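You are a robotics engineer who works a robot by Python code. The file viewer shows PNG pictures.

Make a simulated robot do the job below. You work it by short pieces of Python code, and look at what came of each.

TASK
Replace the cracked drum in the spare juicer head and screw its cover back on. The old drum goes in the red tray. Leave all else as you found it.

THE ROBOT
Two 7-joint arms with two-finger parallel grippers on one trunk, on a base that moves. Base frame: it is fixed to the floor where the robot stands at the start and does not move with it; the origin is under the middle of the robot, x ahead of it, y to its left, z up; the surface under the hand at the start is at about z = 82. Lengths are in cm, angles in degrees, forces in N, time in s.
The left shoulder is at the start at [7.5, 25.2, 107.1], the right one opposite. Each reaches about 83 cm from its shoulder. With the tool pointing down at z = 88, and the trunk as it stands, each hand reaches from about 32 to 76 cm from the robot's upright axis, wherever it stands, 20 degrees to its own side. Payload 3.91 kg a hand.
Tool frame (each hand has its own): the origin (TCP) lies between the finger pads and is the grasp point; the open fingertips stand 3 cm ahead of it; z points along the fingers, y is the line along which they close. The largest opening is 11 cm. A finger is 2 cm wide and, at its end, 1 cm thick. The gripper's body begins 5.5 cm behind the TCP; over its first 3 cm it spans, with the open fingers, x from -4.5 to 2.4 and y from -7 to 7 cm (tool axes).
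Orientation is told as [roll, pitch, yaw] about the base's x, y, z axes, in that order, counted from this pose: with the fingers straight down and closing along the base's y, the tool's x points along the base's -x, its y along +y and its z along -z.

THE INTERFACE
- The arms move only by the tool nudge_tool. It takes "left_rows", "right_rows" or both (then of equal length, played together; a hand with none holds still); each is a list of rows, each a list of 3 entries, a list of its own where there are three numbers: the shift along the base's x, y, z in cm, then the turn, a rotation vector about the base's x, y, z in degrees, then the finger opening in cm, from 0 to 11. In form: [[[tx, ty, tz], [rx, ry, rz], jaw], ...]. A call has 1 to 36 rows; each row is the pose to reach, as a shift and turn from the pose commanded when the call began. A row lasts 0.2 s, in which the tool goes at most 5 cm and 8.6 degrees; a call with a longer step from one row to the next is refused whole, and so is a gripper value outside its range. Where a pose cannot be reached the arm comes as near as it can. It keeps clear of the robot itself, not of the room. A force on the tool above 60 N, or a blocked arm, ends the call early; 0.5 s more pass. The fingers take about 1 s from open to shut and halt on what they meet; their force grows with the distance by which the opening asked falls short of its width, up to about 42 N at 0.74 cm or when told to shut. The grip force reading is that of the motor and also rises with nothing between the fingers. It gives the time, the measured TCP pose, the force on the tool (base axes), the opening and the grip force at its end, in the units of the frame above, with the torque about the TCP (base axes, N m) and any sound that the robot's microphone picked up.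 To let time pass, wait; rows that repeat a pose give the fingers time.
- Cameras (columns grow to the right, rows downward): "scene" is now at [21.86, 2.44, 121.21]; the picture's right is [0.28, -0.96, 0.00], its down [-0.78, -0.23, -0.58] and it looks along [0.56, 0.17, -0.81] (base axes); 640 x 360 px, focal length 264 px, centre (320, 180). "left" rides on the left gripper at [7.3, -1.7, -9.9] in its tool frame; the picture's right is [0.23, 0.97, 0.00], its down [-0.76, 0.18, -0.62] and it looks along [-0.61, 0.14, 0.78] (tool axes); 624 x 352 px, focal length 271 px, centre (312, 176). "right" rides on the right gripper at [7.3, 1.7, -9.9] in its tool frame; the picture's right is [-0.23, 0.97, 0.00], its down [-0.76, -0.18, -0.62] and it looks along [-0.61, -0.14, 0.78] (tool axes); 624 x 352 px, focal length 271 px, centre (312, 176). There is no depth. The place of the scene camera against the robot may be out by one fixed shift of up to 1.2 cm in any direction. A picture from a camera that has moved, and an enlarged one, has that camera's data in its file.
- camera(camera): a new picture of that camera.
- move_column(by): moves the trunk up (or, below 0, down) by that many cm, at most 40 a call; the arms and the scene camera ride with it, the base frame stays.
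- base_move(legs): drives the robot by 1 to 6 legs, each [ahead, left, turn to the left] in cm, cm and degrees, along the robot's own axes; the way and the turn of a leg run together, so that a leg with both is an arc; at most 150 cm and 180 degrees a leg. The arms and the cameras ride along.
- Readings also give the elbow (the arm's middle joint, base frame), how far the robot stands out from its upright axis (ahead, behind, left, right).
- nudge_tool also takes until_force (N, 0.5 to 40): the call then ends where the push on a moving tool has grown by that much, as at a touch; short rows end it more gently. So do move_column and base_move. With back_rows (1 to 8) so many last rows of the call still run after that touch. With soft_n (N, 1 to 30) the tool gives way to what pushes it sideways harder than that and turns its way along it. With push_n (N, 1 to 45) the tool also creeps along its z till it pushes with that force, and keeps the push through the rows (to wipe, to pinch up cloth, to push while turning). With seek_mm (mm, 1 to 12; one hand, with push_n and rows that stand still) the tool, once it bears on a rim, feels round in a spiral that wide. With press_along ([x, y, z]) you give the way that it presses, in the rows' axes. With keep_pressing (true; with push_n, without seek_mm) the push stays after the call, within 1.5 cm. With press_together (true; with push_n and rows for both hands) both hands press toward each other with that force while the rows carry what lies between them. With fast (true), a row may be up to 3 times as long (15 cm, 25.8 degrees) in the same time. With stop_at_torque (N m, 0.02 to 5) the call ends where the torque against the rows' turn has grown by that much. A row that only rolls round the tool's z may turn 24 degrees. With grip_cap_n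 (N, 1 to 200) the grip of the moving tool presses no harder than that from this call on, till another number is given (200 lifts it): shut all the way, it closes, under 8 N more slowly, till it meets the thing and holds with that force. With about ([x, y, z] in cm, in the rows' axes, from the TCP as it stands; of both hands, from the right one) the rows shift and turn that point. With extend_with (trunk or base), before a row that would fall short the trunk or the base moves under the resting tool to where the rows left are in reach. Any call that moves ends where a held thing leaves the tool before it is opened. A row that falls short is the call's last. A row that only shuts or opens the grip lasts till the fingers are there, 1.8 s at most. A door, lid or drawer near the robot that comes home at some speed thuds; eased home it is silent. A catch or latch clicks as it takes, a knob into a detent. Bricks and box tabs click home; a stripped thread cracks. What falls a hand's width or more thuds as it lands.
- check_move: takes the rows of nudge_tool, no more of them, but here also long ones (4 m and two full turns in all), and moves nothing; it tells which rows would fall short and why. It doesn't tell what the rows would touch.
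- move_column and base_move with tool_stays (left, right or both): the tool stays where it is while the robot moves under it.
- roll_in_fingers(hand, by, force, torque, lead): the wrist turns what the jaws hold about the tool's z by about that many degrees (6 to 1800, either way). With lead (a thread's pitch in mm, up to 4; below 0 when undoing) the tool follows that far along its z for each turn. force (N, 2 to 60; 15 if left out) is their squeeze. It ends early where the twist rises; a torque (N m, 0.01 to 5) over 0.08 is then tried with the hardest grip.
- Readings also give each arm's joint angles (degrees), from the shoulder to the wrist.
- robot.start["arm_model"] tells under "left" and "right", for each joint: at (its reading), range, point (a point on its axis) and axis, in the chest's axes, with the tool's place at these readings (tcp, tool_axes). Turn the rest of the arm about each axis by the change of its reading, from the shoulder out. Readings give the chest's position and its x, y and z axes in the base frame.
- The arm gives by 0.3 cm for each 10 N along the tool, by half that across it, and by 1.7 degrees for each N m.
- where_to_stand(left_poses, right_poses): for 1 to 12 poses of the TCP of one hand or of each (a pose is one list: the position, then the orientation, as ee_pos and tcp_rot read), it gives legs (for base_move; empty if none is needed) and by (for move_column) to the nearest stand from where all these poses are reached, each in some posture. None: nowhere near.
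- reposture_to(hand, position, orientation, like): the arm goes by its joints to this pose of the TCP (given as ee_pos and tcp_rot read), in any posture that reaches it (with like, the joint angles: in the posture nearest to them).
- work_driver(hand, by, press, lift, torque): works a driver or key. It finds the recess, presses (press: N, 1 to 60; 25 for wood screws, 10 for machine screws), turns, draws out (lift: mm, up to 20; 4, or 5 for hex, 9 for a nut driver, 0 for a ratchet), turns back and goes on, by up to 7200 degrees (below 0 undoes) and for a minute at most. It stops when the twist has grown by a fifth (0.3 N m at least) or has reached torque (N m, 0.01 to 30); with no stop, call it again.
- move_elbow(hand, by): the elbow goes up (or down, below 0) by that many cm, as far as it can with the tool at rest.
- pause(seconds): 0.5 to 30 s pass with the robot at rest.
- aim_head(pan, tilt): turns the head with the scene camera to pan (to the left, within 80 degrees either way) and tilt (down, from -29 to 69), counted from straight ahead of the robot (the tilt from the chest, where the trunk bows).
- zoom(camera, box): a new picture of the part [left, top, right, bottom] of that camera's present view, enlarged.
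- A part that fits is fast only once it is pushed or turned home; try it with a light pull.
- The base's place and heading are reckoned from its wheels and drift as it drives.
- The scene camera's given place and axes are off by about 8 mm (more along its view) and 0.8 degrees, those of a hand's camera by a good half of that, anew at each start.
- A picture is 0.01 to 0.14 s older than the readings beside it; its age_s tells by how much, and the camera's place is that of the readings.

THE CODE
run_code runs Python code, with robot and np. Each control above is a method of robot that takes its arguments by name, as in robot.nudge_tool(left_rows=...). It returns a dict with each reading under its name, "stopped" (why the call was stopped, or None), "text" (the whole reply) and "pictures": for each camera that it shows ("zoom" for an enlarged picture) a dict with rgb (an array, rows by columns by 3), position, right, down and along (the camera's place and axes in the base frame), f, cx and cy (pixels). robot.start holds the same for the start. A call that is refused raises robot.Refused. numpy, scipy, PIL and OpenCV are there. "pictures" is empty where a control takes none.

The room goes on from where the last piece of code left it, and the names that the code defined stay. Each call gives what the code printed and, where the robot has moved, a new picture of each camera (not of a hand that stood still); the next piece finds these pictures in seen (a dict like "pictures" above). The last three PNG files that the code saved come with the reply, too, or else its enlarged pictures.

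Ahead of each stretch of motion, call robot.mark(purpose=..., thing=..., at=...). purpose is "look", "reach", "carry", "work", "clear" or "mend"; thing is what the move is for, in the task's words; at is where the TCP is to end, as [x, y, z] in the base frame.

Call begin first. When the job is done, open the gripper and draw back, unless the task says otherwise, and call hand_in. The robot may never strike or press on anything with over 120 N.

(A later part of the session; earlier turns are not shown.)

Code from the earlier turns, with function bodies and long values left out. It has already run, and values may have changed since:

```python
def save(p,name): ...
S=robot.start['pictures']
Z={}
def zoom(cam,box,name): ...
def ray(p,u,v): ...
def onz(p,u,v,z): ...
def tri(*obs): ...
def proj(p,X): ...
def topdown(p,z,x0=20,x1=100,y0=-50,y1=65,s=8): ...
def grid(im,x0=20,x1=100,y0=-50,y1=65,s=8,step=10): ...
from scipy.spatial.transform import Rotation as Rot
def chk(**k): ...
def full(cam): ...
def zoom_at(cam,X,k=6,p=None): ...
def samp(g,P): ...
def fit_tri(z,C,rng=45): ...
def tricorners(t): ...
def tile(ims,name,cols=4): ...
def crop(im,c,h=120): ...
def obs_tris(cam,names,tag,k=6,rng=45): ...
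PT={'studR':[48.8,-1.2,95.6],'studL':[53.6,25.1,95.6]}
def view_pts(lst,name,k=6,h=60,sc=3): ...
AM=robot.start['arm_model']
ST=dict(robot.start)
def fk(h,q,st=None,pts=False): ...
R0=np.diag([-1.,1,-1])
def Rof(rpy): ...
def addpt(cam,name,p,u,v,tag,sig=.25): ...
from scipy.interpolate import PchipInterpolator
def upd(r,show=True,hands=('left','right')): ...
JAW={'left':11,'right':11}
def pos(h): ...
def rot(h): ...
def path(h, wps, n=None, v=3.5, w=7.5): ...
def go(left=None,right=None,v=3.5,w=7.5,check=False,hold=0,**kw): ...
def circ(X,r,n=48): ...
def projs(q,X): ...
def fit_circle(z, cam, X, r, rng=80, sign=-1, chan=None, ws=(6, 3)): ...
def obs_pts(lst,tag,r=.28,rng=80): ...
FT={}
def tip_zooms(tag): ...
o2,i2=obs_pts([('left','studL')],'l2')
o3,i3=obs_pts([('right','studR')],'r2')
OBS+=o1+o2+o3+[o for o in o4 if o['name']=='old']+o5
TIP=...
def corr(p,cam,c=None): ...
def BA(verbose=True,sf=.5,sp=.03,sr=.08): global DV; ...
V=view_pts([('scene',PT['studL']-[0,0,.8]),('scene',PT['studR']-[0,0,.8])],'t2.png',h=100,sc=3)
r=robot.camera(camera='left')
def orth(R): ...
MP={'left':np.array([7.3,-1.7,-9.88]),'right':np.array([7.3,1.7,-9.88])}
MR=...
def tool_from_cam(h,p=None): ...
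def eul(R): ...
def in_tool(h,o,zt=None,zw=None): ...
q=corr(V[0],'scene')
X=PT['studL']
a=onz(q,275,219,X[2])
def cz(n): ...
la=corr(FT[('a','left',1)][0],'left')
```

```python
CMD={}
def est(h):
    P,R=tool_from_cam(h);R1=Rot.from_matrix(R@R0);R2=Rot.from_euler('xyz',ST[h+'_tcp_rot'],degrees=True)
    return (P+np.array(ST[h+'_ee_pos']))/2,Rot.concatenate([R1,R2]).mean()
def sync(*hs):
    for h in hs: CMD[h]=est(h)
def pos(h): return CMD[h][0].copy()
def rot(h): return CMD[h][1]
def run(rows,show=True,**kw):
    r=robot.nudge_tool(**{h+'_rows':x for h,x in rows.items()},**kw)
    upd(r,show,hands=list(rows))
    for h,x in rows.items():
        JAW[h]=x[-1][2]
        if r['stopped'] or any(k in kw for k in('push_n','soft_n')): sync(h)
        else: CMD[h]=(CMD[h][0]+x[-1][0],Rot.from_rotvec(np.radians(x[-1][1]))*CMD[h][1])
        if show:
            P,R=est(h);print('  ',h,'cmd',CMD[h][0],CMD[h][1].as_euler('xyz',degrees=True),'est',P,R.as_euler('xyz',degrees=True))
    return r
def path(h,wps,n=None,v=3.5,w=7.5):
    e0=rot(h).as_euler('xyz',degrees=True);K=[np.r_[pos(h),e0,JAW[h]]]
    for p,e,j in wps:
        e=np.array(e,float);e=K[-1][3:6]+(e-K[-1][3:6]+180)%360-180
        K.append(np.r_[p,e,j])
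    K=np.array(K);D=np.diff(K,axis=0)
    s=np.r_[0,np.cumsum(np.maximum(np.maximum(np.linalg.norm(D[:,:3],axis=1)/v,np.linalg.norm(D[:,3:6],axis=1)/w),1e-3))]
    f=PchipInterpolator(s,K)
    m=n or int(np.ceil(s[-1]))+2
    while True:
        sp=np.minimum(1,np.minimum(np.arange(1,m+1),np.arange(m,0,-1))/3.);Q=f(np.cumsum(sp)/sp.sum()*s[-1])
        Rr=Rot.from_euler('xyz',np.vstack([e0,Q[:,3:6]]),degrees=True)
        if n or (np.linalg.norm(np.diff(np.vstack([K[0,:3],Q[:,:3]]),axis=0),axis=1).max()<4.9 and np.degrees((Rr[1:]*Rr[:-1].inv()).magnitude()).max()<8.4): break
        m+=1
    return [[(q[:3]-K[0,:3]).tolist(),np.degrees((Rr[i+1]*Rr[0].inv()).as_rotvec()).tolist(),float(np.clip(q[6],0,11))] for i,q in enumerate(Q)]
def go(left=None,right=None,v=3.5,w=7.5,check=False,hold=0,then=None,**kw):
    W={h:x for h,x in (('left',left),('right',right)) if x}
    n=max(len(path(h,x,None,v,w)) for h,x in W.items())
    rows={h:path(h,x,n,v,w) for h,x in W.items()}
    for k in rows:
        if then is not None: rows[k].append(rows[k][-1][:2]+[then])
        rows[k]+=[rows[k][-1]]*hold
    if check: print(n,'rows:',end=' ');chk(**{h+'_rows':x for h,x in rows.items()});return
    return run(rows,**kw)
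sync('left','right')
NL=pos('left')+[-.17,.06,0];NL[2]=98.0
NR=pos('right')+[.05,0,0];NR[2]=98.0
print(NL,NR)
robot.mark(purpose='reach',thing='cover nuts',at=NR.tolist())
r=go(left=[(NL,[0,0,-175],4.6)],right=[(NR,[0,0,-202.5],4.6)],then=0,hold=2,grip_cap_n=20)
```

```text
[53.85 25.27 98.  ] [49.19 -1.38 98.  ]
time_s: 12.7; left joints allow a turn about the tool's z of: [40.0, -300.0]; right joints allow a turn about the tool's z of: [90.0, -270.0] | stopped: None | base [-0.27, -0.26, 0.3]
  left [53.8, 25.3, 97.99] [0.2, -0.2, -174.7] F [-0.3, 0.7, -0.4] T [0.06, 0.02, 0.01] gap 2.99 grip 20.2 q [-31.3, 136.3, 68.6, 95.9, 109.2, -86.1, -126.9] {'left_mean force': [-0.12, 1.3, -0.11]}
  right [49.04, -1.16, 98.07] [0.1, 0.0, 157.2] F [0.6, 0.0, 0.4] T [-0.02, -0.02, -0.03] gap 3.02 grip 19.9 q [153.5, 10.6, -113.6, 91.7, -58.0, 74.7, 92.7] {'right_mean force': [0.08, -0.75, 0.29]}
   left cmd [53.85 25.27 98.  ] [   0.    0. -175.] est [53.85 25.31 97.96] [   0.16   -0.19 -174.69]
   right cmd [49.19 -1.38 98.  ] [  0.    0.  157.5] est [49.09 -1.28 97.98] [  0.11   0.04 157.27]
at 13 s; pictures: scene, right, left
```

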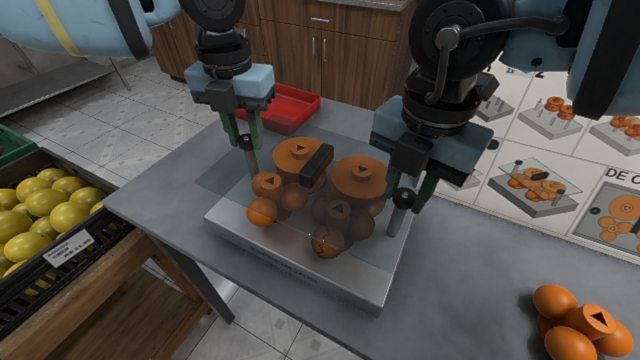

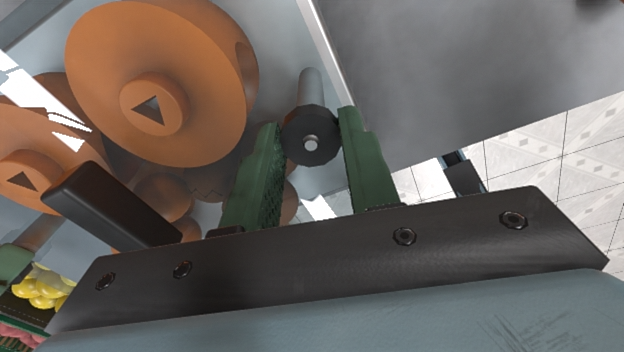

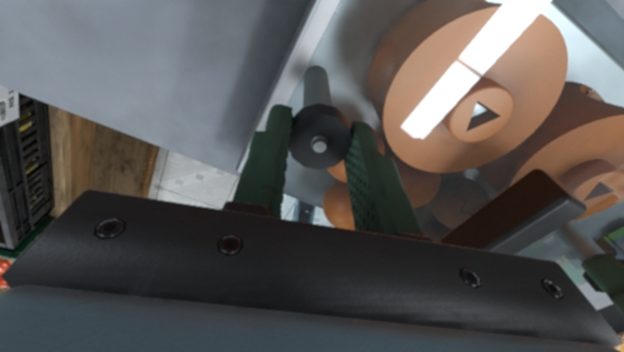

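```python
o2,i2=obs_pts([('left','studL')],'l3',r=.3);o3,i3=obs_pts([('right','studR')],'r3',r=.3)
o1,i1=obs_tris('left',['bigL'],'l3',k=4,rng=20);o4,i4=obs_tris('right',['bigR','bigL'],'r3',k=4,rng=20)
OBS+=o1+o2+o3+o4
print(in_tool('left',o2[0],zw=PT['studL'][2]),in_tool('right',o3[0],zw=PT['studR'][2]))
def angs(a,step=24):
    m=int(np.ceil(abs(a)/step))
    while True:
        sp=np.minimum(1,np.minimum(np.arange(1,m+1),np.arange(m,0,-1))/2.)
        if abs(a)*sp.max()/sp.sum()<=step-.05: return np.cumsum(sp)/sp.sum()*a
        m+=1
robot.mark(purpose='work',thing='cover nuts',at=NR.tolist())
rows=[[[0,0,float(.125*a/360)],[0,0,float(a)],0] for a in angs(240,20)]
r=run({'left':rows+[rows[-1]]*2,'right':rows+[rows[-1]]*2})
V1=view_pts([('scene',PT['studL']-[0,0,.8]),('scene',PT['studR']-[0,0,.8]),('left',PT['studL']),('right',PT['studR'])],'t2.png',h=100,sc=3)
```

```text
l3 left studL [53.88 25.3  96.49] r 0.302 score 16.5 res 0.001
r3 right studR [49.21 -1.46 96.49] r 0.297 score 15.8 res 0.001
l3 left bigL score 49.8 res 0.24 shift [-11.96  -1.18]
r3 right bigR score 54.2 res 0.09 shift [ 6.78 -3.86]
r3 right bigL score 64.9 res 0.04 shift [11.42 -2.37]
[[-0.01  0.02  1.44]] [[0.09 0.02 1.4 ]]
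time_s: 16.0; left joints allow a turn about the tool's z of: [280.0, -60.0]; right joints allow a turn about the tool's z of: [330.0, -30.0] | stopped: None | base [-0.27, -0.26, 0.3]
  left [53.84, 25.17, 98.05] [0.2, 0.0, 65.1] F [-0.2, 0.1, 0.0] T [0.06, 0.04, -0.04] gap 2.91 grip 20.7 q [-22.6, 140.0, 55.7, 95.8, 116.0, -79.3, 110.1] {'left_mean force': [0.08, 0.12, 0.15]}
  right [49.07, -1.32, 98.2] [0.0, 0.1, 37.4] F [-0.7, 0.1, 1.5] T [-0.02, -0.01, 0.04] gap 3.01 grip 19.7 q [134.5, 14.5, -89.2, 91.6, -77.4, 93.6, -139.7] {'right_mean force': [-0.63, -0.21, 0.45]}
   left cmd [53.85 25.27 98.08] [ 0.  0. 65.] est [53.85 25.19 97.98] [ 0.2  -0.08 65.11]
   right cmd [49.19 -1.38 98.08] [-0.  -0.  37.5] est [49.07 -1.36 98.13] [ 0.03  0.07 37.4 ]
at 16 s; pictures: scene, right, left, t2.png
```

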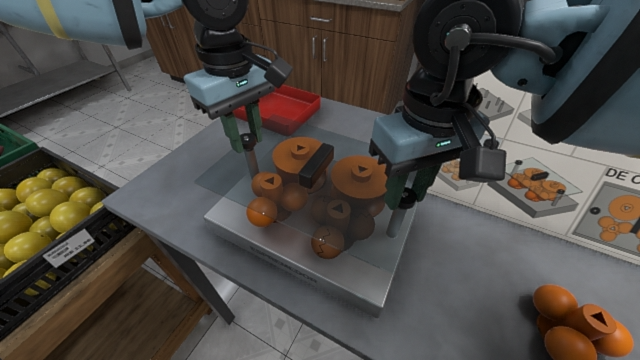

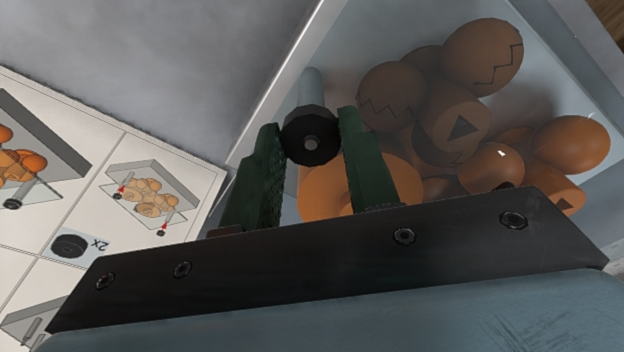

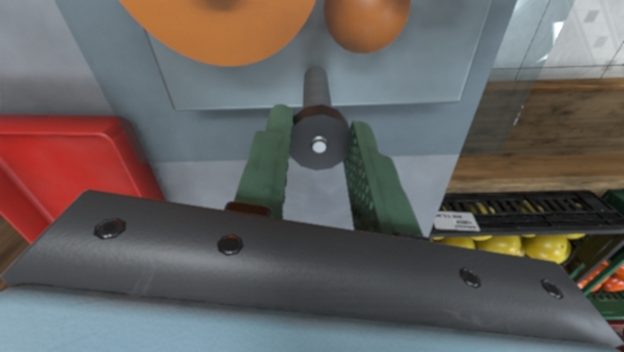

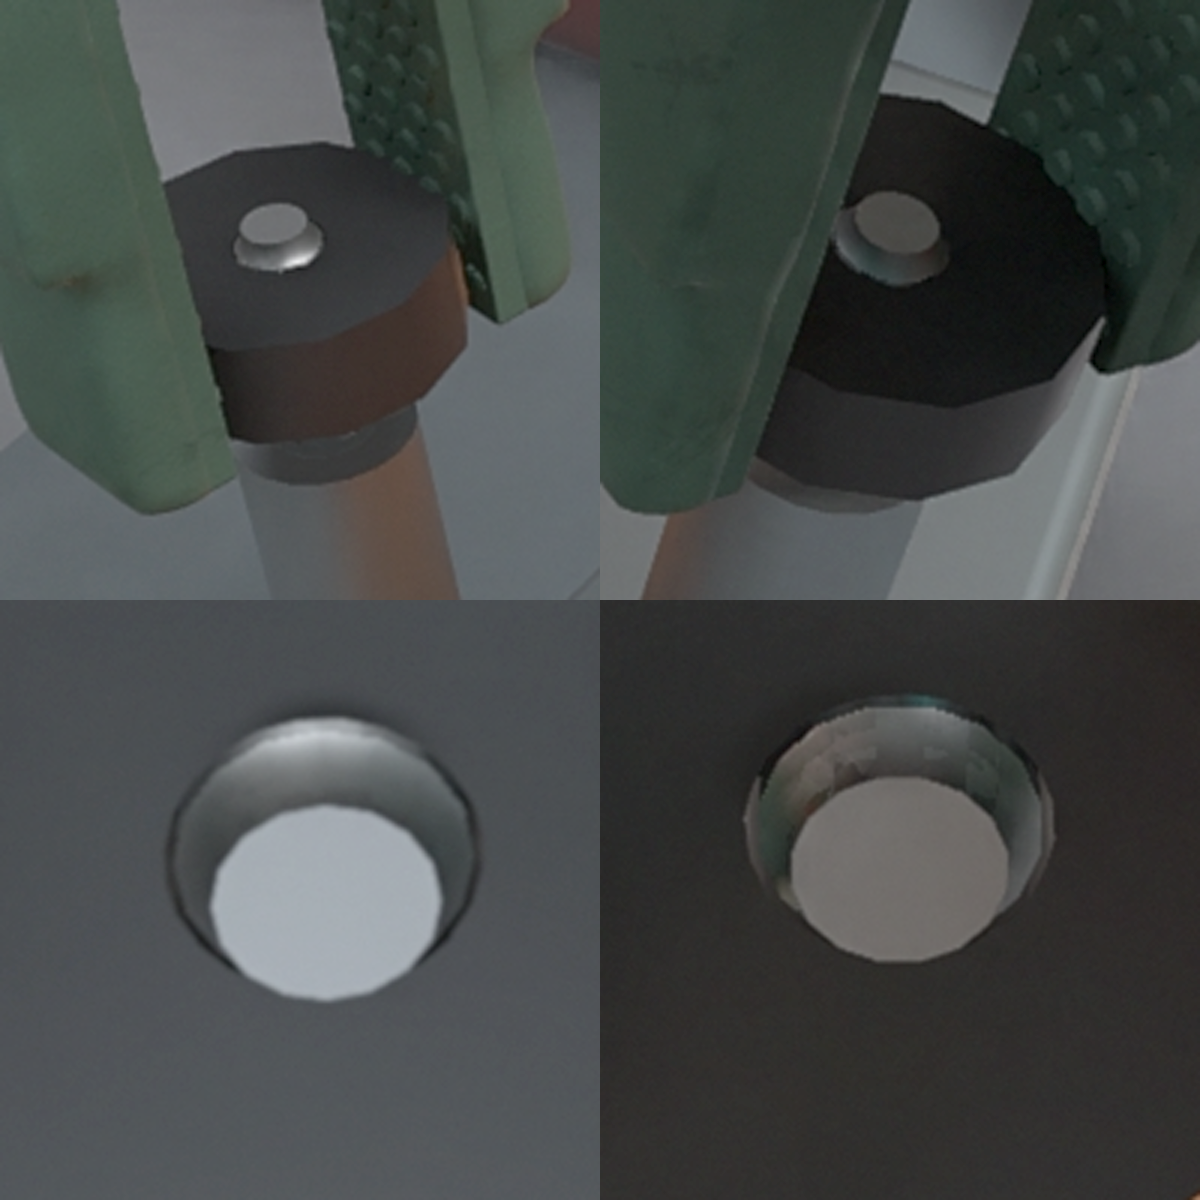

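```python
o2,i2=obs_pts([('left','studL')],'l4',r=.3);o3,i3=obs_pts([('right','studR')],'r4',r=.3)
o4,i4=obs_tris('right',['old'],'r4',k=4,rng=20)
OBS+=o2+o3+o4
print(in_tool('left',o2[0],zw=PT['studL'][2]),in_tool('right',o3[0],zw=PT['studR'][2]))
TURN={'left':240,'right':240};PULL={'left':0,'right':0};YAW={'left':65.,'right':37.5}
def undo(hs,back,fwd=300,pitch=.14,pull=.12):
    rows={};fb=angs(300)/300;ff=angs(fwd)/fwd
    for h in hs:
        b=back[h];p0=PULL[h]
        x=[[[0,0,0],[0,0,0],4.1]]
        x+=[[[0,0,float(-p0*f)],[0,0,float(-b*f)],4.1] for f in fb]
        x+=[[[0,0,-p0],[0,0,-b],0]]
        x+=[[[0,0,float(-p0+pitch*fwd*f/360+pull*f**3)],[0,0,float(-b+fwd*f)],0] for f in ff]
        x+=[x[-1]]*2
        rows[h]=x
    r=run(rows)
    for h in hs: PULL[h]=pull;TURN[h]+=fwd;YAW[h]+=fwd-back[h]
    print(TURN);return r
def nutviews(): return view_pts([('scene',PT['studL']-[0,0,.5]),('scene',PT['studR']-[0,0,.5]),('left',PT['studL']),('right',PT['studR'])],'t2.png',h=110,sc=2)
r=undo(['left','right'],{'left':270,'right':300})
V1=nutviews()
```

```text
l4 left studL [53.85 25.23 96.49] r 0.301 score 16.8 res 0.001
r4 right studR [49.05 -1.42 96.49] r 0.299 score 14.2 res 0.001
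r4 right old score 20.2 res 0.07 shift [-2.53 -6.99]
[[-0.01  0.    1.43]] [[0.03 0.   1.58]]
time_s: 24.0; left joints allow a turn about the tool's z of: [310.0, -30.0]; right joints allow a turn about the tool's z of: [330.0, -30.0] | stopped: None | base [-0.27, -0.26, 0.3]
  left [53.77, 25.38, 98.14] [0.1, -0.2, 95.4] F [1.8, 3.2, -1.0] T [-0.02, 0.0, -0.02] gap 2.91 grip 19.9 q [-19.7, 141.3, 51.5, 95.9, 118.5, -76.9, 139.1] {'left_mean force': [1.58, 2.79, -0.62]}
  right [49.2, -1.3, 98.26] [0.0, 0.4, 37.5] F [-0.5, -1.0, -2.8] T [0.01, -0.01, 0.02] gap 3.09 grip 20.0 q [133.0, 14.3, -87.1, 91.4, -78.7, 95.6, -139.6] {'right_mean force': [-1.15, -0.77, -2.57]}
   left cmd [53.85 25.27 98.32] [ 0.  0. 95.] est [53.81 25.3  98.14] [ 0.05 -0.16 95.47]
   right cmd [49.19 -1.38 98.32] [-0.  -0.  37.5] est [49.18 -1.32 98.26] [ 0.02  0.35 37.47]
{'left': 540, 'right': 540}
at 24 s; pictures: scene, left, t2.png
```

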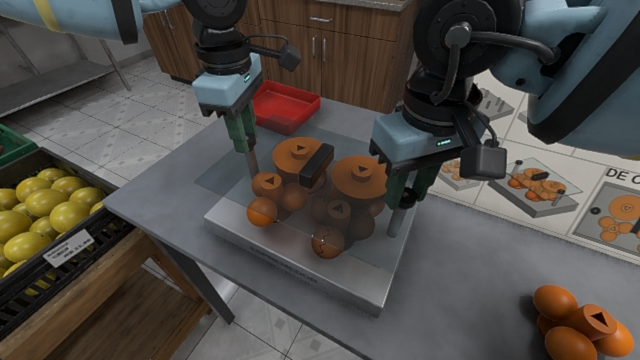

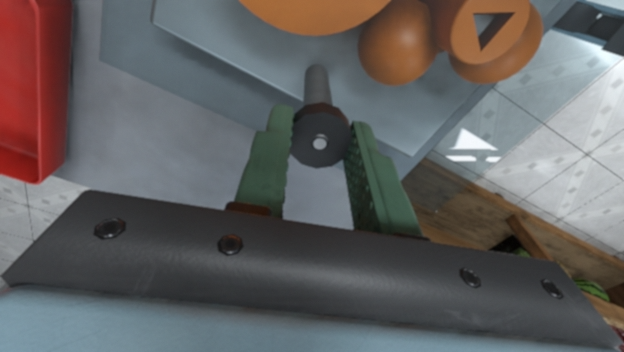

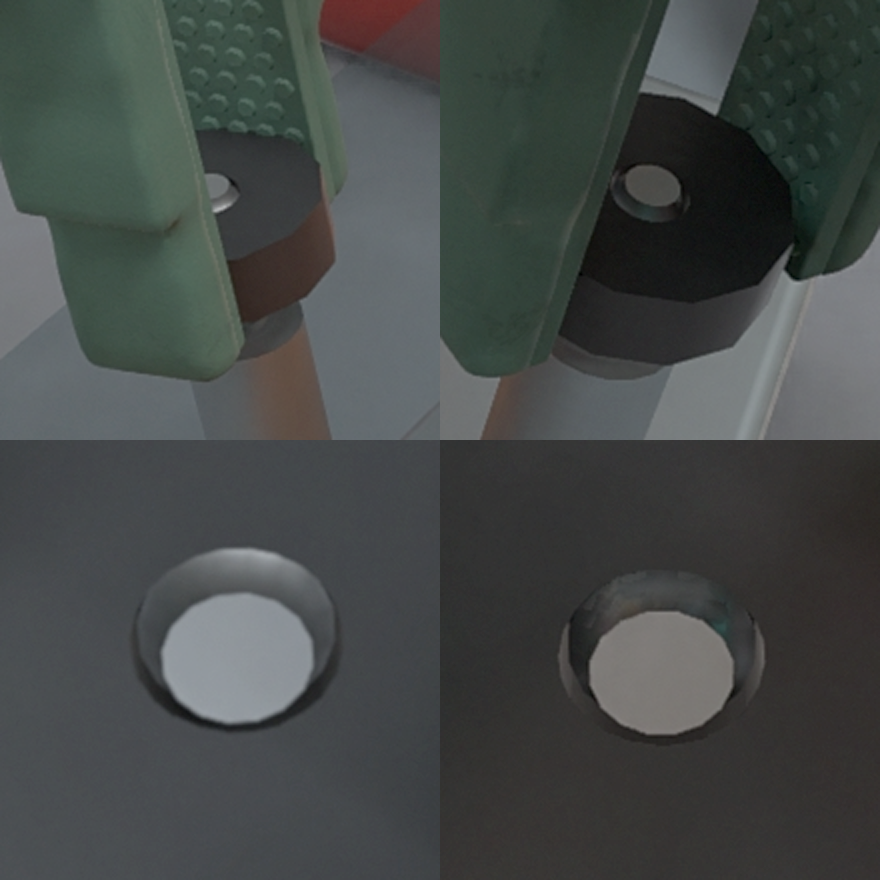

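```python
r=undo(['left','right'],{'left':300,'right':300},pitch=.15,pull=.2)
V1=nutviews()
```

```text
time_s: 31.8; left joints allow a turn about the tool's z of: [310.0, -30.0]; right joints allow a turn about the tool's z of: [330.0, -30.0] | stopped: None | base [-0.27, -0.26, 0.3]
  left [53.92, 25.18, 98.24] [0.2, 0.0, 95.4] F [2.7, -0.5, -5.4] T [0.01, -0.06, -0.01] gap 3.08 grip 20.6 q [-20.1, 141.0, 52.4, 95.8, 118.3, -77.5, 139.2] {'left_mean force': [2.54, 0.13, -4.25]}
  right [49.07, -1.34, 98.47] [0.0, 0.2, 37.8] F [-2.2, -1.4, -5.2] T [0.09, -0.05, -0.06] gap 2.88 grip 17.1 q [133.0, 14.3, -86.7, 91.4, -78.7, 95.9, -139.7] {'right_mean force': [-2.48, -0.41, -4.61]}
   left cmd [53.85 25.27 98.52] [ 0.  0. 95.] est [53.9  25.23 98.26] [ 0.2   0.05 95.41]
   right cmd [49.19 -1.38 98.52] [-0.  -0.  37.5] est [49.1  -1.34 98.39] [-0.03  0.21 37.73]
{'left': 840, 'right': 840}
at 32 s; pictures: scene, t2.png
```

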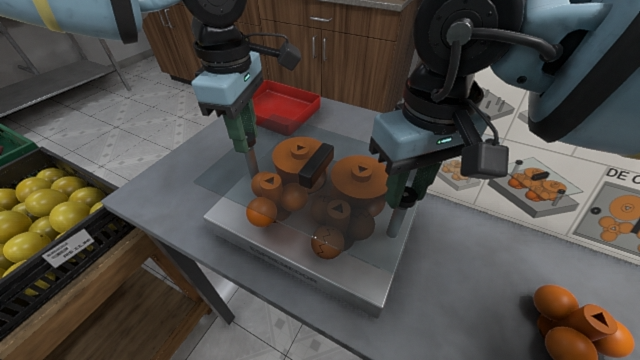

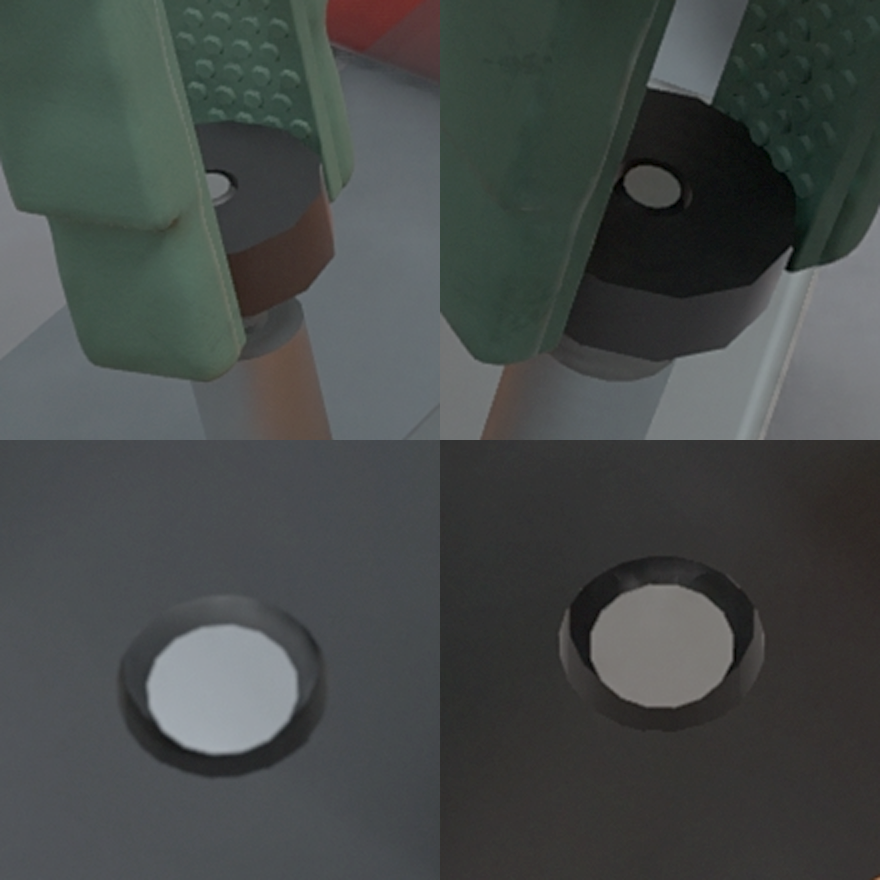

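```python
for i in range(3):
    r=undo(['left','right'],{'left':300,'right':300},pitch=.15,pull=.2)
    if r['stopped'] or max(r['left_mean force'][2],r['right_mean force'][2])>-2.2: break
V1=nutviews()
```

```text
time_s: 40.8; left joints allow a turn about the tool's z of: [310.0, -30.0]; right joints allow a turn about the tool's z of: [330.0, -30.0] | stopped: None | base [-0.27, -0.26, 0.3]
  left [53.87, 25.1, 98.52] [0.1, -0.1, 95.4] F [0.6, 2.6, -0.7] T [0.08, -0.02, -0.03] gap 3.12 grip 20.5 q [-20.1, 141.0, 52.9, 95.6, 118.2, -78.0, 139.3] {'left_mean force': [1.29, 1.57, -0.38]}
  right [49.16, -1.34, 98.72] [-0.2, 0.0, 37.5] F [1.1, 0.0, 0.0] T [-0.01, -0.04, -0.04] gap 3.07 grip 20.6 q [132.4, 14.2, -85.5, 91.3, -79.4, 96.9, -139.4] {'right_mean force': [0.38, -0.29, -0.02]}
   left cmd [53.85 25.27 98.65] [ 0.  0. 95.] est [53.88 25.16 98.54] [ 0.13 -0.06 95.42]
   right cmd [49.19 -1.38 98.65] [-0.  -0.  37.5] est [49.09 -1.38 98.7 ] [-0.14  0.11 37.5 ]
{'left': 1140, 'right': 1140}
at 41 s; pictures: scene, left, t2.png
```

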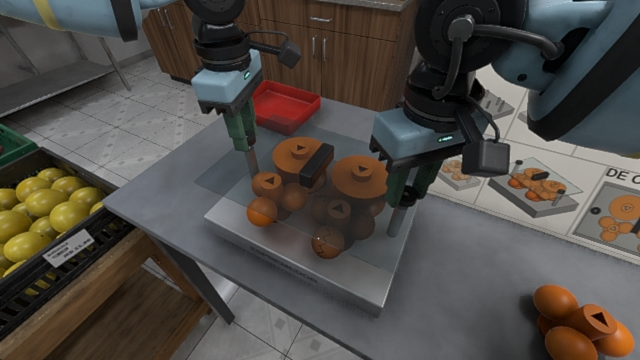

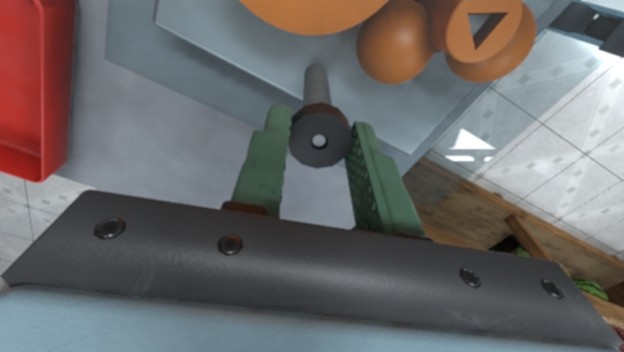

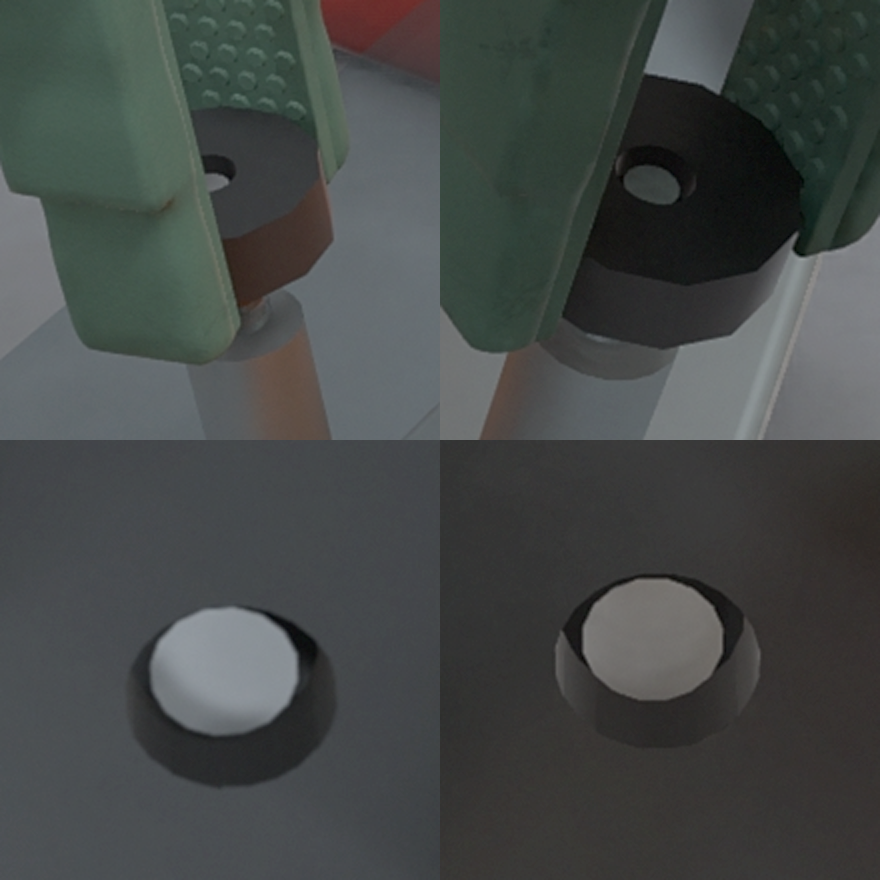

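```python
robot.mark(purpose='carry',thing='cover nuts',at=[45,-14.5,85.15])
r=go(left=[(pos('left')+[0,0,2.5],[0,0,95],0)],right=[(pos('right')+[0,0,2.5],[0,0,37.5],0)],v=1,until_force=8)
def seq(h,L):
    return [[(np.array(p)-pos(h)).tolist(),np.degrees((Rot.from_euler('xyz',e,degrees=True)*rot(h).inv()).as_rotvec()).tolist(),3] for p,e in L]
C=(PT['studL']+PT['studR'])/2;U=(PT['studL']-PT['studR']);U[2]=0;U/=np.linalg.norm(U);Vv=np.array([U[1],-U[0],0]);A0=-np.degrees(np.arctan2(U[0],U[1]));print(C,U,A0)
def uv(u,v,z): return np.r_[(C+u*U+v*Vv)[:2],z]
chk(left_rows=seq('left',[(uv(27,-10.5,95),[0,0,60]),(uv(27,-10.5,85.1),[0,0,45]),(uv(20,-8,103),[0,0,20]),(uv(0,0,103),[0,0,A0]),(uv(0,0,98),[0,0,A0]),(uv(0,0,104),[0,0,A0]),(uv(32.5,4.5,104),[0,0,A0]),(uv(32.5,4.5,86),[0,0,A0]),(uv(32.5,4.5,100),[0,0,A0]),([44,7.3,96],[0,-45,A0]),([44,7.3,106],[0,-45,A0]),([65,25,106],[0,-45,10]),([81,33,98],[0,-45,10]),([81,33,90],[0,-45,10])]))
chk(right_rows=seq('right',[([45,-14.5,100],[0,0,20]),([45,-14.5,85.1],[0,0,0]),([43.2,-26.6,95],[0,0,-28]),([43.2,-26.6,90],[0,0,-28]),([43.2,-26.6,106],[0,0,-28]),([46,7,106],[0,0,-10]),([46,7,95],[0,0,-10])]))
```

```text
time_s: 42.3; left joints allow a turn about the tool's z of: [310.0, -40.0]; right joints allow a turn about the tool's z of: [330.0, -30.0] | stopped: None | base [-0.27, -0.26, 0.3]
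  left [53.72, 25.25, 101.16] [0.1, 0.0, 95.1] F [0.1, -0.2, 0.0] T [-0.01, 0.02, -0.02] gap 3.12 grip 20.4 q [-18.1, 141.3, 53.8, 94.0, 120.2, -80.8, 138.0] {}
  right [48.98, -1.26, 101.16] [-0.1, 0.1, 37.5] F [0.2, 0.5, 0.5] T [0.0, -0.01, 0.02] gap 3.07 grip 20.3 q [134.3, 13.6, -83.9, 89.4, -77.5, 99.2, -140.0] {}
   left cmd [ 53.85  25.27 101.15] [ 0.  0. 95.] est [ 53.82  25.18 101.17] [ 0.11  0.03 95.14]
   right cmd [ 49.19  -1.38 101.15] [ 0.   0.  37.5] est [ 49.04  -1.32 101.1 ] [-0.05  0.17 37.48]
[51.52 11.92 96.49] [0.18 0.98 0.  ] -10.183901137433535
left hand would fall short: row 4, 5, 6, 10, 11, 13, 14 (row 4: joint 2 at its end (1 is at the shoulder); short by 3.1 cm and 4.0 degrees; another posture of the arm reaches the last pose; with extend_with the robot looks for a place from which the rows are in reach)
every row is in reach
at 42 s; pictures: scene, right, left
```

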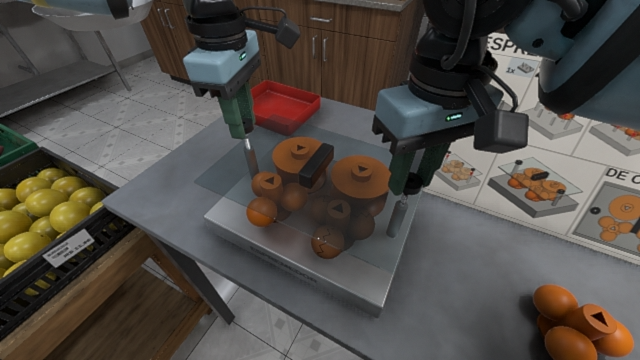

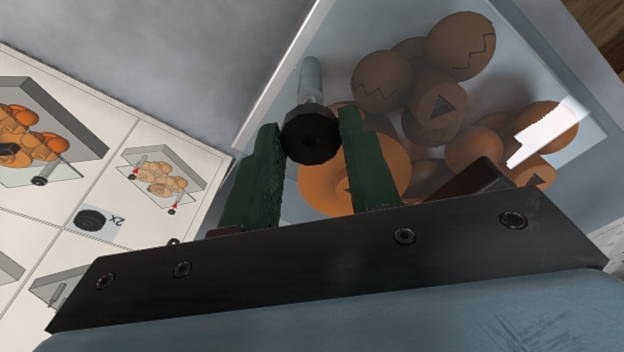

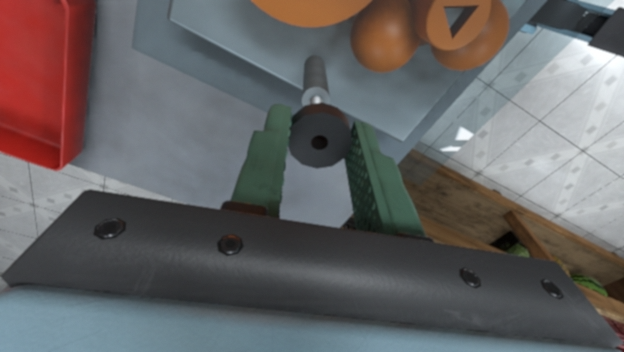

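```python
RNG=np.array(AM['left']['range'])
def ik(h,P,e,q0,it=60,fix=None):
    q=np.array(q0,float);Rt=Rof(e)
    for _ in range(it):
        p,R,Ps,As=fk(h,q,pts=True)
        er=np.r_[np.array(P)-p,30*Rot.from_matrix(Rt@orth(R).T).as_rotvec()]
        if np.linalg.norm(er)<.02: return q
        J=np.array([np.r_[np.cross(a,p-x),30*a] for x,a in zip(Ps,As)]).T
        if fix is not None: J[:,fix]=0
        dq=np.degrees(J.T@np.linalg.solve(J@J.T+1*np.eye(6),er));q+=dq/max(1,abs(dq).max()/20)
    return None
def sols(h,P,e,n=60):
    rs=np.random.RandomState(0);out=[]
    for i in range(n):
        q=ik(h,P,e,rs.uniform(RNG[:,0],RNG[:,1]),40)
        if q is None: continue
        q=(q+180)%360-180
        for a in (q,np.r_[q[0]+180,180-q[1],q[2]-180,q[3:]]):
          for b in (a,np.r_[a[:4],a[4]+180,-a[5],a[6]+180]):
            b=(b+180)%360-180
            m=np.minimum(b-RNG[:,0],RNG[:,1]-b).min()
            if m>0 and np.linalg.norm(fk(h,b)[0]-P)<1: out.append((m,b,fk(h,b,pts=True)[2][3]))
    return out
for P,e in [(uv(27,-10.5,85.1),[0,0,45]),(uv(0,0,98),[0,0,A0]),(uv(0,0,98),[0,-30,A0]),(uv(32.5,4.5,86),[0,0,A0]),([44,7.3,95],[0,-45,A0]),([44,7.3,104],[0,-45,A0]),([45,5.5,95],[0,-45,A0+60]),([45,8.5,95],[0,-45,A0-60]),([81,33,90],[0,-45,10]),([81,33,90],[0,-35,20])]:
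    s=sols('left',P,e);print(P,e,len(s))
    for f2 in (0,1):
        for f6 in (0,1):
            t=[x for x in s if (x[1][1]>90)==f2 and (x[1][5]>0)==f6]
            if t: m,b,el=max(t,key=lambda x:x[0]);print('   ',f2,f6,'margin %.0f'%m,b.round(),el.round())
```

```text
[45.96 40.35 85.1 ] [0, 0, 45] 66
    0 0 margin 33 [ 131.   73. -106.  111.   90.  -82.   82.] [ 20.  56. 108.]
    0 1 margin 33 [ 131.   73. -106.  111.  -90.   82.  -98.] [ 20.  56. 108.]
    1 0 margin 33 [-32. 109.  53. 111.  94. -76.  82.] [ 20.  56. 111.]
    1 1 margin 33 [-32. 109.  53. 111. -86.  76. -98.] [ 20.  56. 111.]
[51.52 11.92 98.  ] [0, 0, np.float64(-10.183901137433535)] 24
    0 0 margin 26 [141.  29. -99.  97. 107. -89.  56.] [ 36.  39. 117.]
    0 1 margin 26 [ 141.   29.  -99.   97.  -73.   89. -124.] [ 36.  39. 117.]
[51.52 11.92 98.  ] [0, -30, np.float64(-10.183901137433535)] 30
    0 0 margin 24 [140.  38. -97. 120.  76. -77.  75.] [ 34.  43. 116.]
    0 1 margin 24 [ 140.   38.  -97.  120. -104.   77. -105.] [ 34.  43. 116.]
    1 0 margin 5 [-40. 142.  83. 120.  76. -77.  75.] [ 34.  43. 116.]
    1 1 margin 5 [ -40.  142.   83.  120. -104.   77. -105.] [ 34.  43. 116.]
[61.7  43.11 86.  ] [0, 0, np.float64(-10.183901137433535)] 72
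    0 0 margin 35 [ 131.   48. -112.   66.  102.  -79.    5.] [ 32.  48. 110.]
    0 1 margin 17 [140.  -6. 130.  66.  55.  66. 124.] [ 40.  24. 116.]
    1 0 margin 15 [-49. 132.  68.  66. 102. -79.   5.] [ 32.  48. 110.]
[44, 7.3, 95] [0, -45, np.float64(-10.183901137433535)] 24
    0 0 margin 5 [ 140.   30. -103.  139.   52.  -84.  105.] [ 37.  39. 116.]
    0 1 margin 5 [ 140.   30. -103.  139. -128.   84.  -75.] [ 37.  39. 116.]
[44, 7.3, 104] [0, -45, np.float64(-10.183901137433535)] 10
    0 0 margin 8 [145.  32. -89. 136.  68. -88.  96.] [ 35.  40. 119.]
    0 1 margin 8 [ 145.   32.  -89.  136. -112.   88.  -84.] [ 35.  40. 119.]
[45, 5.5, 95] [0, -45, np.float64(49.81609886256646)] 6
    0 0 margin 14 [ 150.    1. -112.  110.   90. -101.  151.] [ 37.  23. 122.]
    0 1 margin 14 [ 150.    1. -112.  110.  -90.  101.  -29.] [ 37.  23. 122.]
[45, 8.5, 95] [0, -45, np.float64(-70.18390113743354)] 37
    0 0 margin 15 [120.  53. -85. 129.  86. -49.   7.] [ 30.  50. 107.]
    0 1 margin 3 [  66.   10.  -14.  129. -120.  112.  169.] [29. 30. 81.]
    1 0 margin 15 [-41. 128.  73. 129.  91. -36.   8.] [ 30.  50. 113.]
    1 1 margin 3 [-11. 144.  36. 129. -56.   8. 165.] [ 28.  43. 126.]
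[81, 33, 90] [0, -45, 10] 82
    0 0 margin 48 [110.  28. -68.  50.  47. -57.  36.] [ 38.  38. 102.]
    0 1 margin 38 [ 125.   28. -108.   50. -108.   44. -134.] [ 38.  38. 108.]
[81, 33, 90] [0, -35, 20] 70
    0 0 margin 29 [107.  10. -24.  31.  12. -71.  24.] [ 40.  30. 101.]
    0 1 margin 29 [ 124.   18. -103.   31. -100.   57. -141.] [ 40.  33. 107.]
at 42 s; pictures: none, as the robot has not moved
```

```python
def nut_in_hand(h,zt=1.8):
    P,R=tool_from_cam(h);X=P+R@np.array([0,0,zt]);z=zoom_at(h,X,4);return z
NUTIMG={h:nut_in_hand(h) for h in ('left','right')}
tile([(255*(np.asarray(NUTIMG[h]['rgb'])/255.)**.6).astype(np.uint8) for h in NUTIMG],'t.png',2)
PL=uv(27,-10.5,85.9);PR=np.array([45,-14.5,85.9])
r=go(left=[([50.5,33.5,102],[0,0,60],0),([PL[0],PL[1],96],[0,0,15],0),(PL,[0,0,5],0)],right=[([47.5,-8,102],[0,0,22],0),([45,-14.5,96],[0,0,3],0),(PR,[0,0,0],0)])
r=go(left=[(PL-[0,0,.85],[0,0,5],0)],right=[(PR-[0,0,.85],[0,0,0],0)],v=.4,until_force=3)
```

```text
time_s: 46.0; left joints allow a turn about the tool's z of: [210.0, -130.0]; right joints allow a turn about the tool's z of: [270.0, -70.0] | stopped: None | base [-0.27, -0.26, 0.3]
  left [45.9, 40.34, 85.95] [0.2, -0.2, 5.2] F [-0.1, -0.4, -0.4] T [-0.03, 0.0, 0.02] gap 3.12 grip 20.2 q [-27.3, 110.3, 48.6, 110.9, 95.4, -75.4, 42.1] {}
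  right [44.82, -14.44, 85.94] [0.1, 0.2, 0.2] F [-0.7, 0.3, 0.2] T [0.03, 0.01, -0.02] gap 3.07 grip 20.3 q [122.6, 38.7, -94.9, 116.2, -91.0, 85.8, -102.8] {}
   left cmd [45.96 40.35 85.9 ] [0. 0. 5.] est [45.9  40.31 85.95] [ 0.23 -0.11  5.3 ]
   right cmd [ 45.  -14.5  85.9] [ 0.  0. -0.] est [ 44.8  -14.42  85.93] [0.12 0.25 0.24]
time_s: 47.5; left joints allow a turn about the tool's z of: [210.0, -130.0]; right joints allow a turn about the tool's z of: [270.0, -70.0]; stopped in row 5 (right hand): the force on the tool changed by as much as was asked; the commanded pose now lies on the row's line, as far along as the tool got | stopped: stopped in row 5 (right hand): the force on the tool changed by as much as was asked; the commanded pose now lies on the row's line, as far along as the tool got | base [-0.27, -0.26, 0.3]
  left [45.9, 40.27, 85.17] [0.2, -0.1, 5.2] F [0.5, -1.3, -0.9] T [-0.02, -0.01, -0.01] gap 3.12 grip 20.2 q [-27.9, 110.4, 48.1, 111.0, 94.9, -74.4, 42.3] {}
  right [44.78, -14.35, 85.45] [0.1, 0.2, 0.2] F [-0.4, -0.7, -0.3] T [-0.02, -0.04, 0.0] gap 3.07 grip 19.8 q [122.7, 38.6, -96.1, 116.1, -91.4, 84.8, -102.8] {}
   left cmd [45.87 40.27 85.25] [ 0.23 -0.04  5.28] est [45.87 40.27 85.25] [ 0.23 -0.04  5.28]
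   right cmd [ 44.84 -14.38  85.47] [0.09 0.17 0.22] est [ 44.84 -14.38  85.47] [0.09 0.17 0.22]
at 48 s; pictures: scene, right, left, t.png
```

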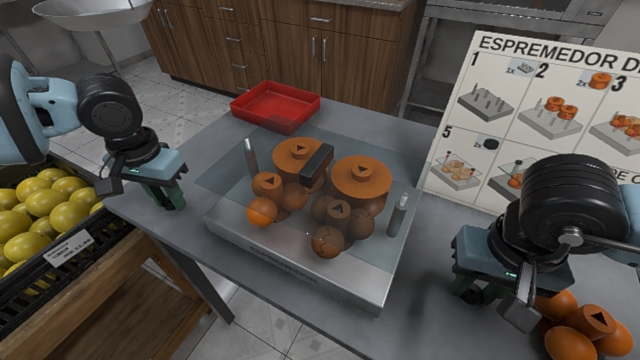

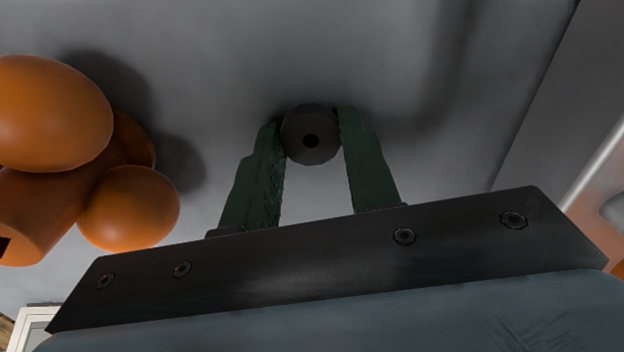

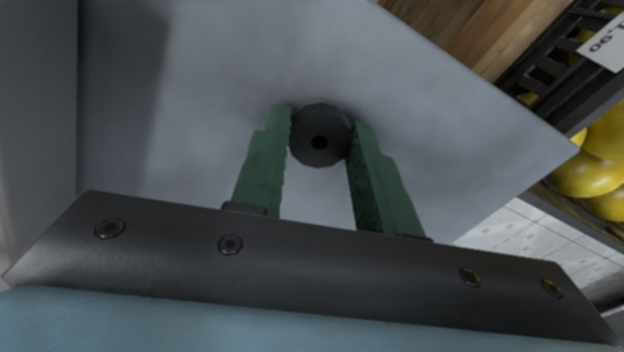

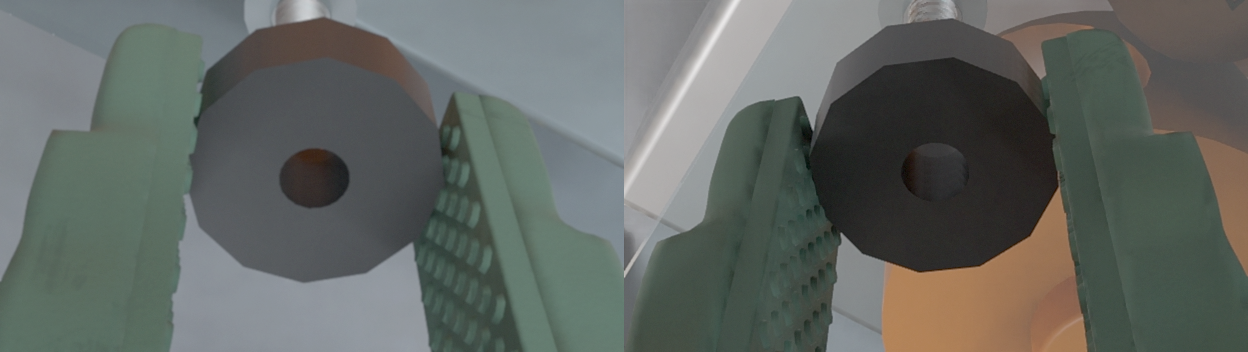

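```python
NUTPOSE={h:(pos(h),rot(h)) for h in ('left','right')}
zoom('right',[0,30,260,280],'r5_new')
robot.mark(purpose='clear',thing='cover nuts',at=[43.3,-26.6,97])
r=run({h:[[[0,0,0],[0,0,0],4.6]] for h in ('left','right')},show=False)
robot.mark(purpose='reach',thing='new drum',at=[43.3,-26.6,97])
r=go(left=[(pos('left')+[0,0,5],[0,0,5],4.6),([47,39,103],[0,0,0],5)],right=[(pos('right')+[0,0,4],[0,0,0],4.6),([44.5,-17.5,95.5],[0,0,-8],5),([43.35,-26.65,97],[0,0,-28.3],5.2)])
q0=np.array(ST['left_joint angles']);tgt=uv(0,0,106)
for like in ([141,29,-99,97,107,-89,56],[125,30,-80,92,100,-100,56]):
    q1=ik('left',tgt,[0,0,A0],like,fix=0);print(q1)
    for f in np.linspace(0,1,11):
        p,R,Ps,_=fk('left',q0+f*(q1-q0),pts=True);print('  ',p,R[:,2],Ps[3])
o5,i5=obs_tris('right',['new'],'r5',k=4,rng=20);tile(i5,'t.png')
```

```text
time_s: 50.3; left joints allow a turn about the tool's z of: [210.0, -140.0]; right joints allow a turn about the tool's z of: [260.0, -80.0] | stopped: None | base [-0.27, -0.26, 0.3]
  left [47.03, 39.0, 103.11] [0.1, -0.1, 0.0] F [0.4, -0.3, 0.7] T [0.01, 0.0, 0.01] gap 4.88 grip 0.0 q [-12.0, 116.0, 56.7, 103.5, 110.4, -95.0, 34.7] {}
  right [43.51, -26.66, 97.02] [0.2, 0.1, -28.6] F [0.6, 0.7, 0.2] T [-0.01, -0.02, 0.04] gap 5.06 grip 0.1 q [134.7, 59.2, -89.3, 120.5, -78.0, 96.7, -89.3] {}
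   left cmd [ 47.  39. 103.] [0. 0. 0.] est [ 47.04  39.06 103.05] [ 0.07 -0.04  0.01]
   right cmd [ 43.35 -26.65  97.  ] [ -0.    0.  -28.3] est [ 43.49 -26.7   96.96] [  0.15   0.12 -28.6 ]
[ 141.     27.56  -86.46   90.71  107.66 -102.     55.38]
   [ 46.99  38.97 103.04] [-0.  0. -1.] [ 20.29  53.99 118.34]
   [ 44.49  45.68 103.35] [ 0.04 -0.06 -1.  ] [ 15.    56.38 116.58]
   [ 42.28  49.61 101.51] [ 0.07 -0.18 -0.98] [ 11.46  57.9  112.74]
   [41.63 50.33 98.38] [ 0.09 -0.32 -0.94] [ 10.38  58.46 107.81]
   [42.93 47.87 95.38] [ 0.08 -0.45 -0.89] [ 11.99  58.   103.  ]
   [45.66 42.75 93.8 ] [ 0.04 -0.55 -0.83] [15.96 56.54 99.51]
   [48.69 35.86 94.21] [-0.04 -0.6  -0.8 ] [21.48 54.14 98.27]
   [50.94 28.28 96.38] [-0.11 -0.56 -0.82] [27.41 50.92 99.77]
   [51.9  21.15 99.47] [-0.15 -0.44 -0.88] [ 32.54  47.02 103.95]
   [ 51.85  15.47 102.73] [-0.12 -0.25 -0.96] [ 35.82  42.63 110.24]
   [ 51.51  11.91 106.  ] [ 0.  0. -1.] [ 36.56  37.92 117.72]
[ 125.     23.65  -63.47   90.68   93.86 -117.81   58.54]
   [ 46.99  38.97 103.04] [-0.  0. -1.] [ 20.29  53.99 118.34]
   [ 44.38  46.01 103.45] [ 0.03 -0.04 -1.  ] [ 15.12  56.43 116.29]
   [ 41.86  50.43 101.7 ] [ 0.05 -0.13 -0.99] [ 11.57  57.95 112.31]
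   [40.69 51.83 98.52] [ 0.06 -0.25 -0.97] [ 10.29  58.47 107.23]
   [41.45 50.23 95.16] [ 0.05 -0.37 -0.93] [ 11.53  57.93 102.1 ]
   [43.87 45.99 92.9 ] [ 0.01 -0.47 -0.88] [15.1  56.35 97.98]
   [47.1  39.79 92.58] [-0.05 -0.52 -0.85] [20.37 53.77 95.77]
   [50.04 32.46 94.33] [-0.11 -0.5  -0.86] [26.4  50.3  96.02]
   [51.86 24.88 97.65] [-0.15 -0.4  -0.91] [32.14 46.08 98.84]
   [ 52.28  17.83 101.76] [-0.12 -0.22 -0.97] [ 36.56  41.27 103.9 ]
   [ 51.52  11.92 106.  ] [-0. -0. -1.] [ 38.91  36.07 110.49]
r5 right new score 75.4 res 0.05 shift [-2.21 -4.62]
at 50 s; pictures: scene, right, left, r5_new.png, t.png
```

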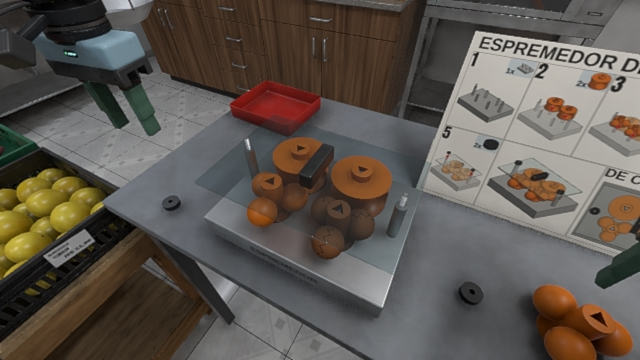

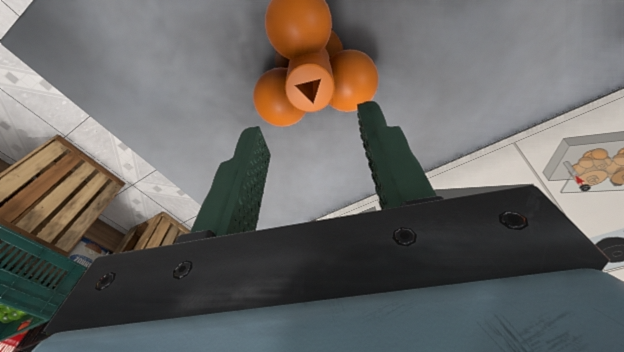

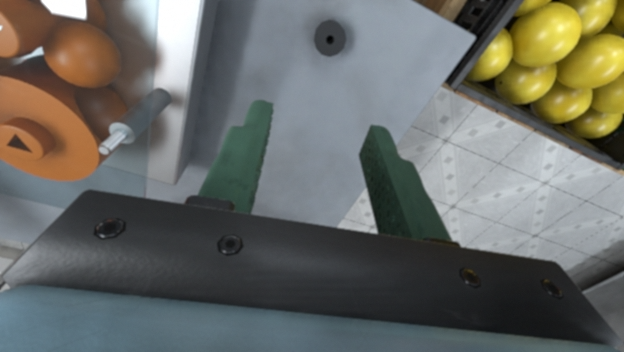

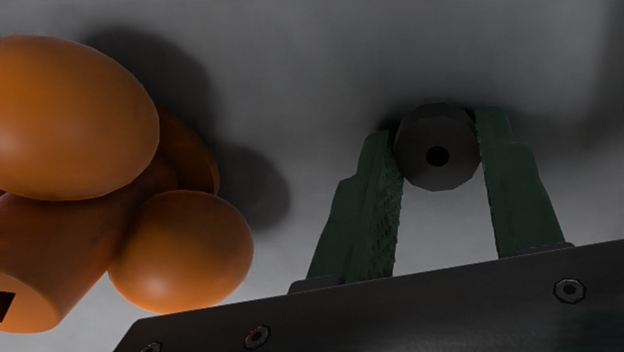

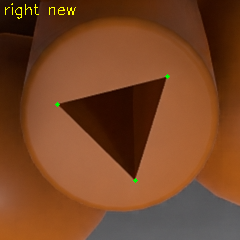

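```python
OBS+=o5
o1,i1=obs_tris('left',['bigL'],'l5',k=4,rng=20);o2,i2=obs_pts([('left','studL')],'l5',r=.3,rng=30);OBS+=o1;tile(i1+i2,'t.png')
for tgt in ([47,34,108],[46,30,110],[48,25,112]):
  for q1a in (130,145,160):
    q1=ik('left',tgt,[0,0,-5],[q1a,55,-95,103,110,-95,35],fix=0)
    if q1 is None: continue
    Pth=np.array([fk('left',q0+f*(q1-q0))[0] for f in np.linspace(0,1,21)])
    print(tgt,q1.round(),'lowest',Pth[Pth[:,2].argmin()],'ymax',Pth[:,1].max())
```

```text
l5 left bigL score 77.0 res 0.04 shift [9.18 0.43]
l5 left studL [53.88 25.4  96.49] r 0.303 score 15.5 res 0.001
[47, 34, 108] [ 130.   58.  -66.  102.  102. -119.   43.] lowest [41.2  47.35 99.79] ymax 50.98224734521269
[47, 34, 108] [ 145.   60.  -86.  102.  107. -111.   41.] lowest [42.07 45.9  99.38] ymax 50.6420300417815
[47, 34, 108] [ 160.   59. -106.  102.  113. -103.   38.] lowest [42.17 45.64 98.62] ymax 50.1783137811864
[46, 30, 110] [ 130.   52.  -62.  103.  105. -122.   52.] lowest [ 41.31  45.34 100.25] ymax 50.233951951088116
[46, 30, 110] [ 145.   55.  -82.  103.  111. -113.   48.] lowest [ 41.42  45.58 100.07] ymax 49.75644476456449
[46, 30, 110] [ 160.   55. -102.  103.  116. -104.   45.] lowest [42.46 43.65 99.5 ] ymax 49.40812179727206
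[48, 25, 112] [ 130.   41.  -59.   97.  103. -125.   56.] lowest [42.02 46.38 99.09] ymax 50.92946125950279
[48, 25, 112] [ 145.   46.  -80.   97.  111. -113.   52.] lowest [43.24 44.4  99.29] ymax 50.18650034775961
[48, 25, 112] [ 160.   45. -101.   97.  119. -103.   47.] lowest [43.34 44.14 98.83] ymax 49.51039296669067
at 50 s; pictures: t.png
```

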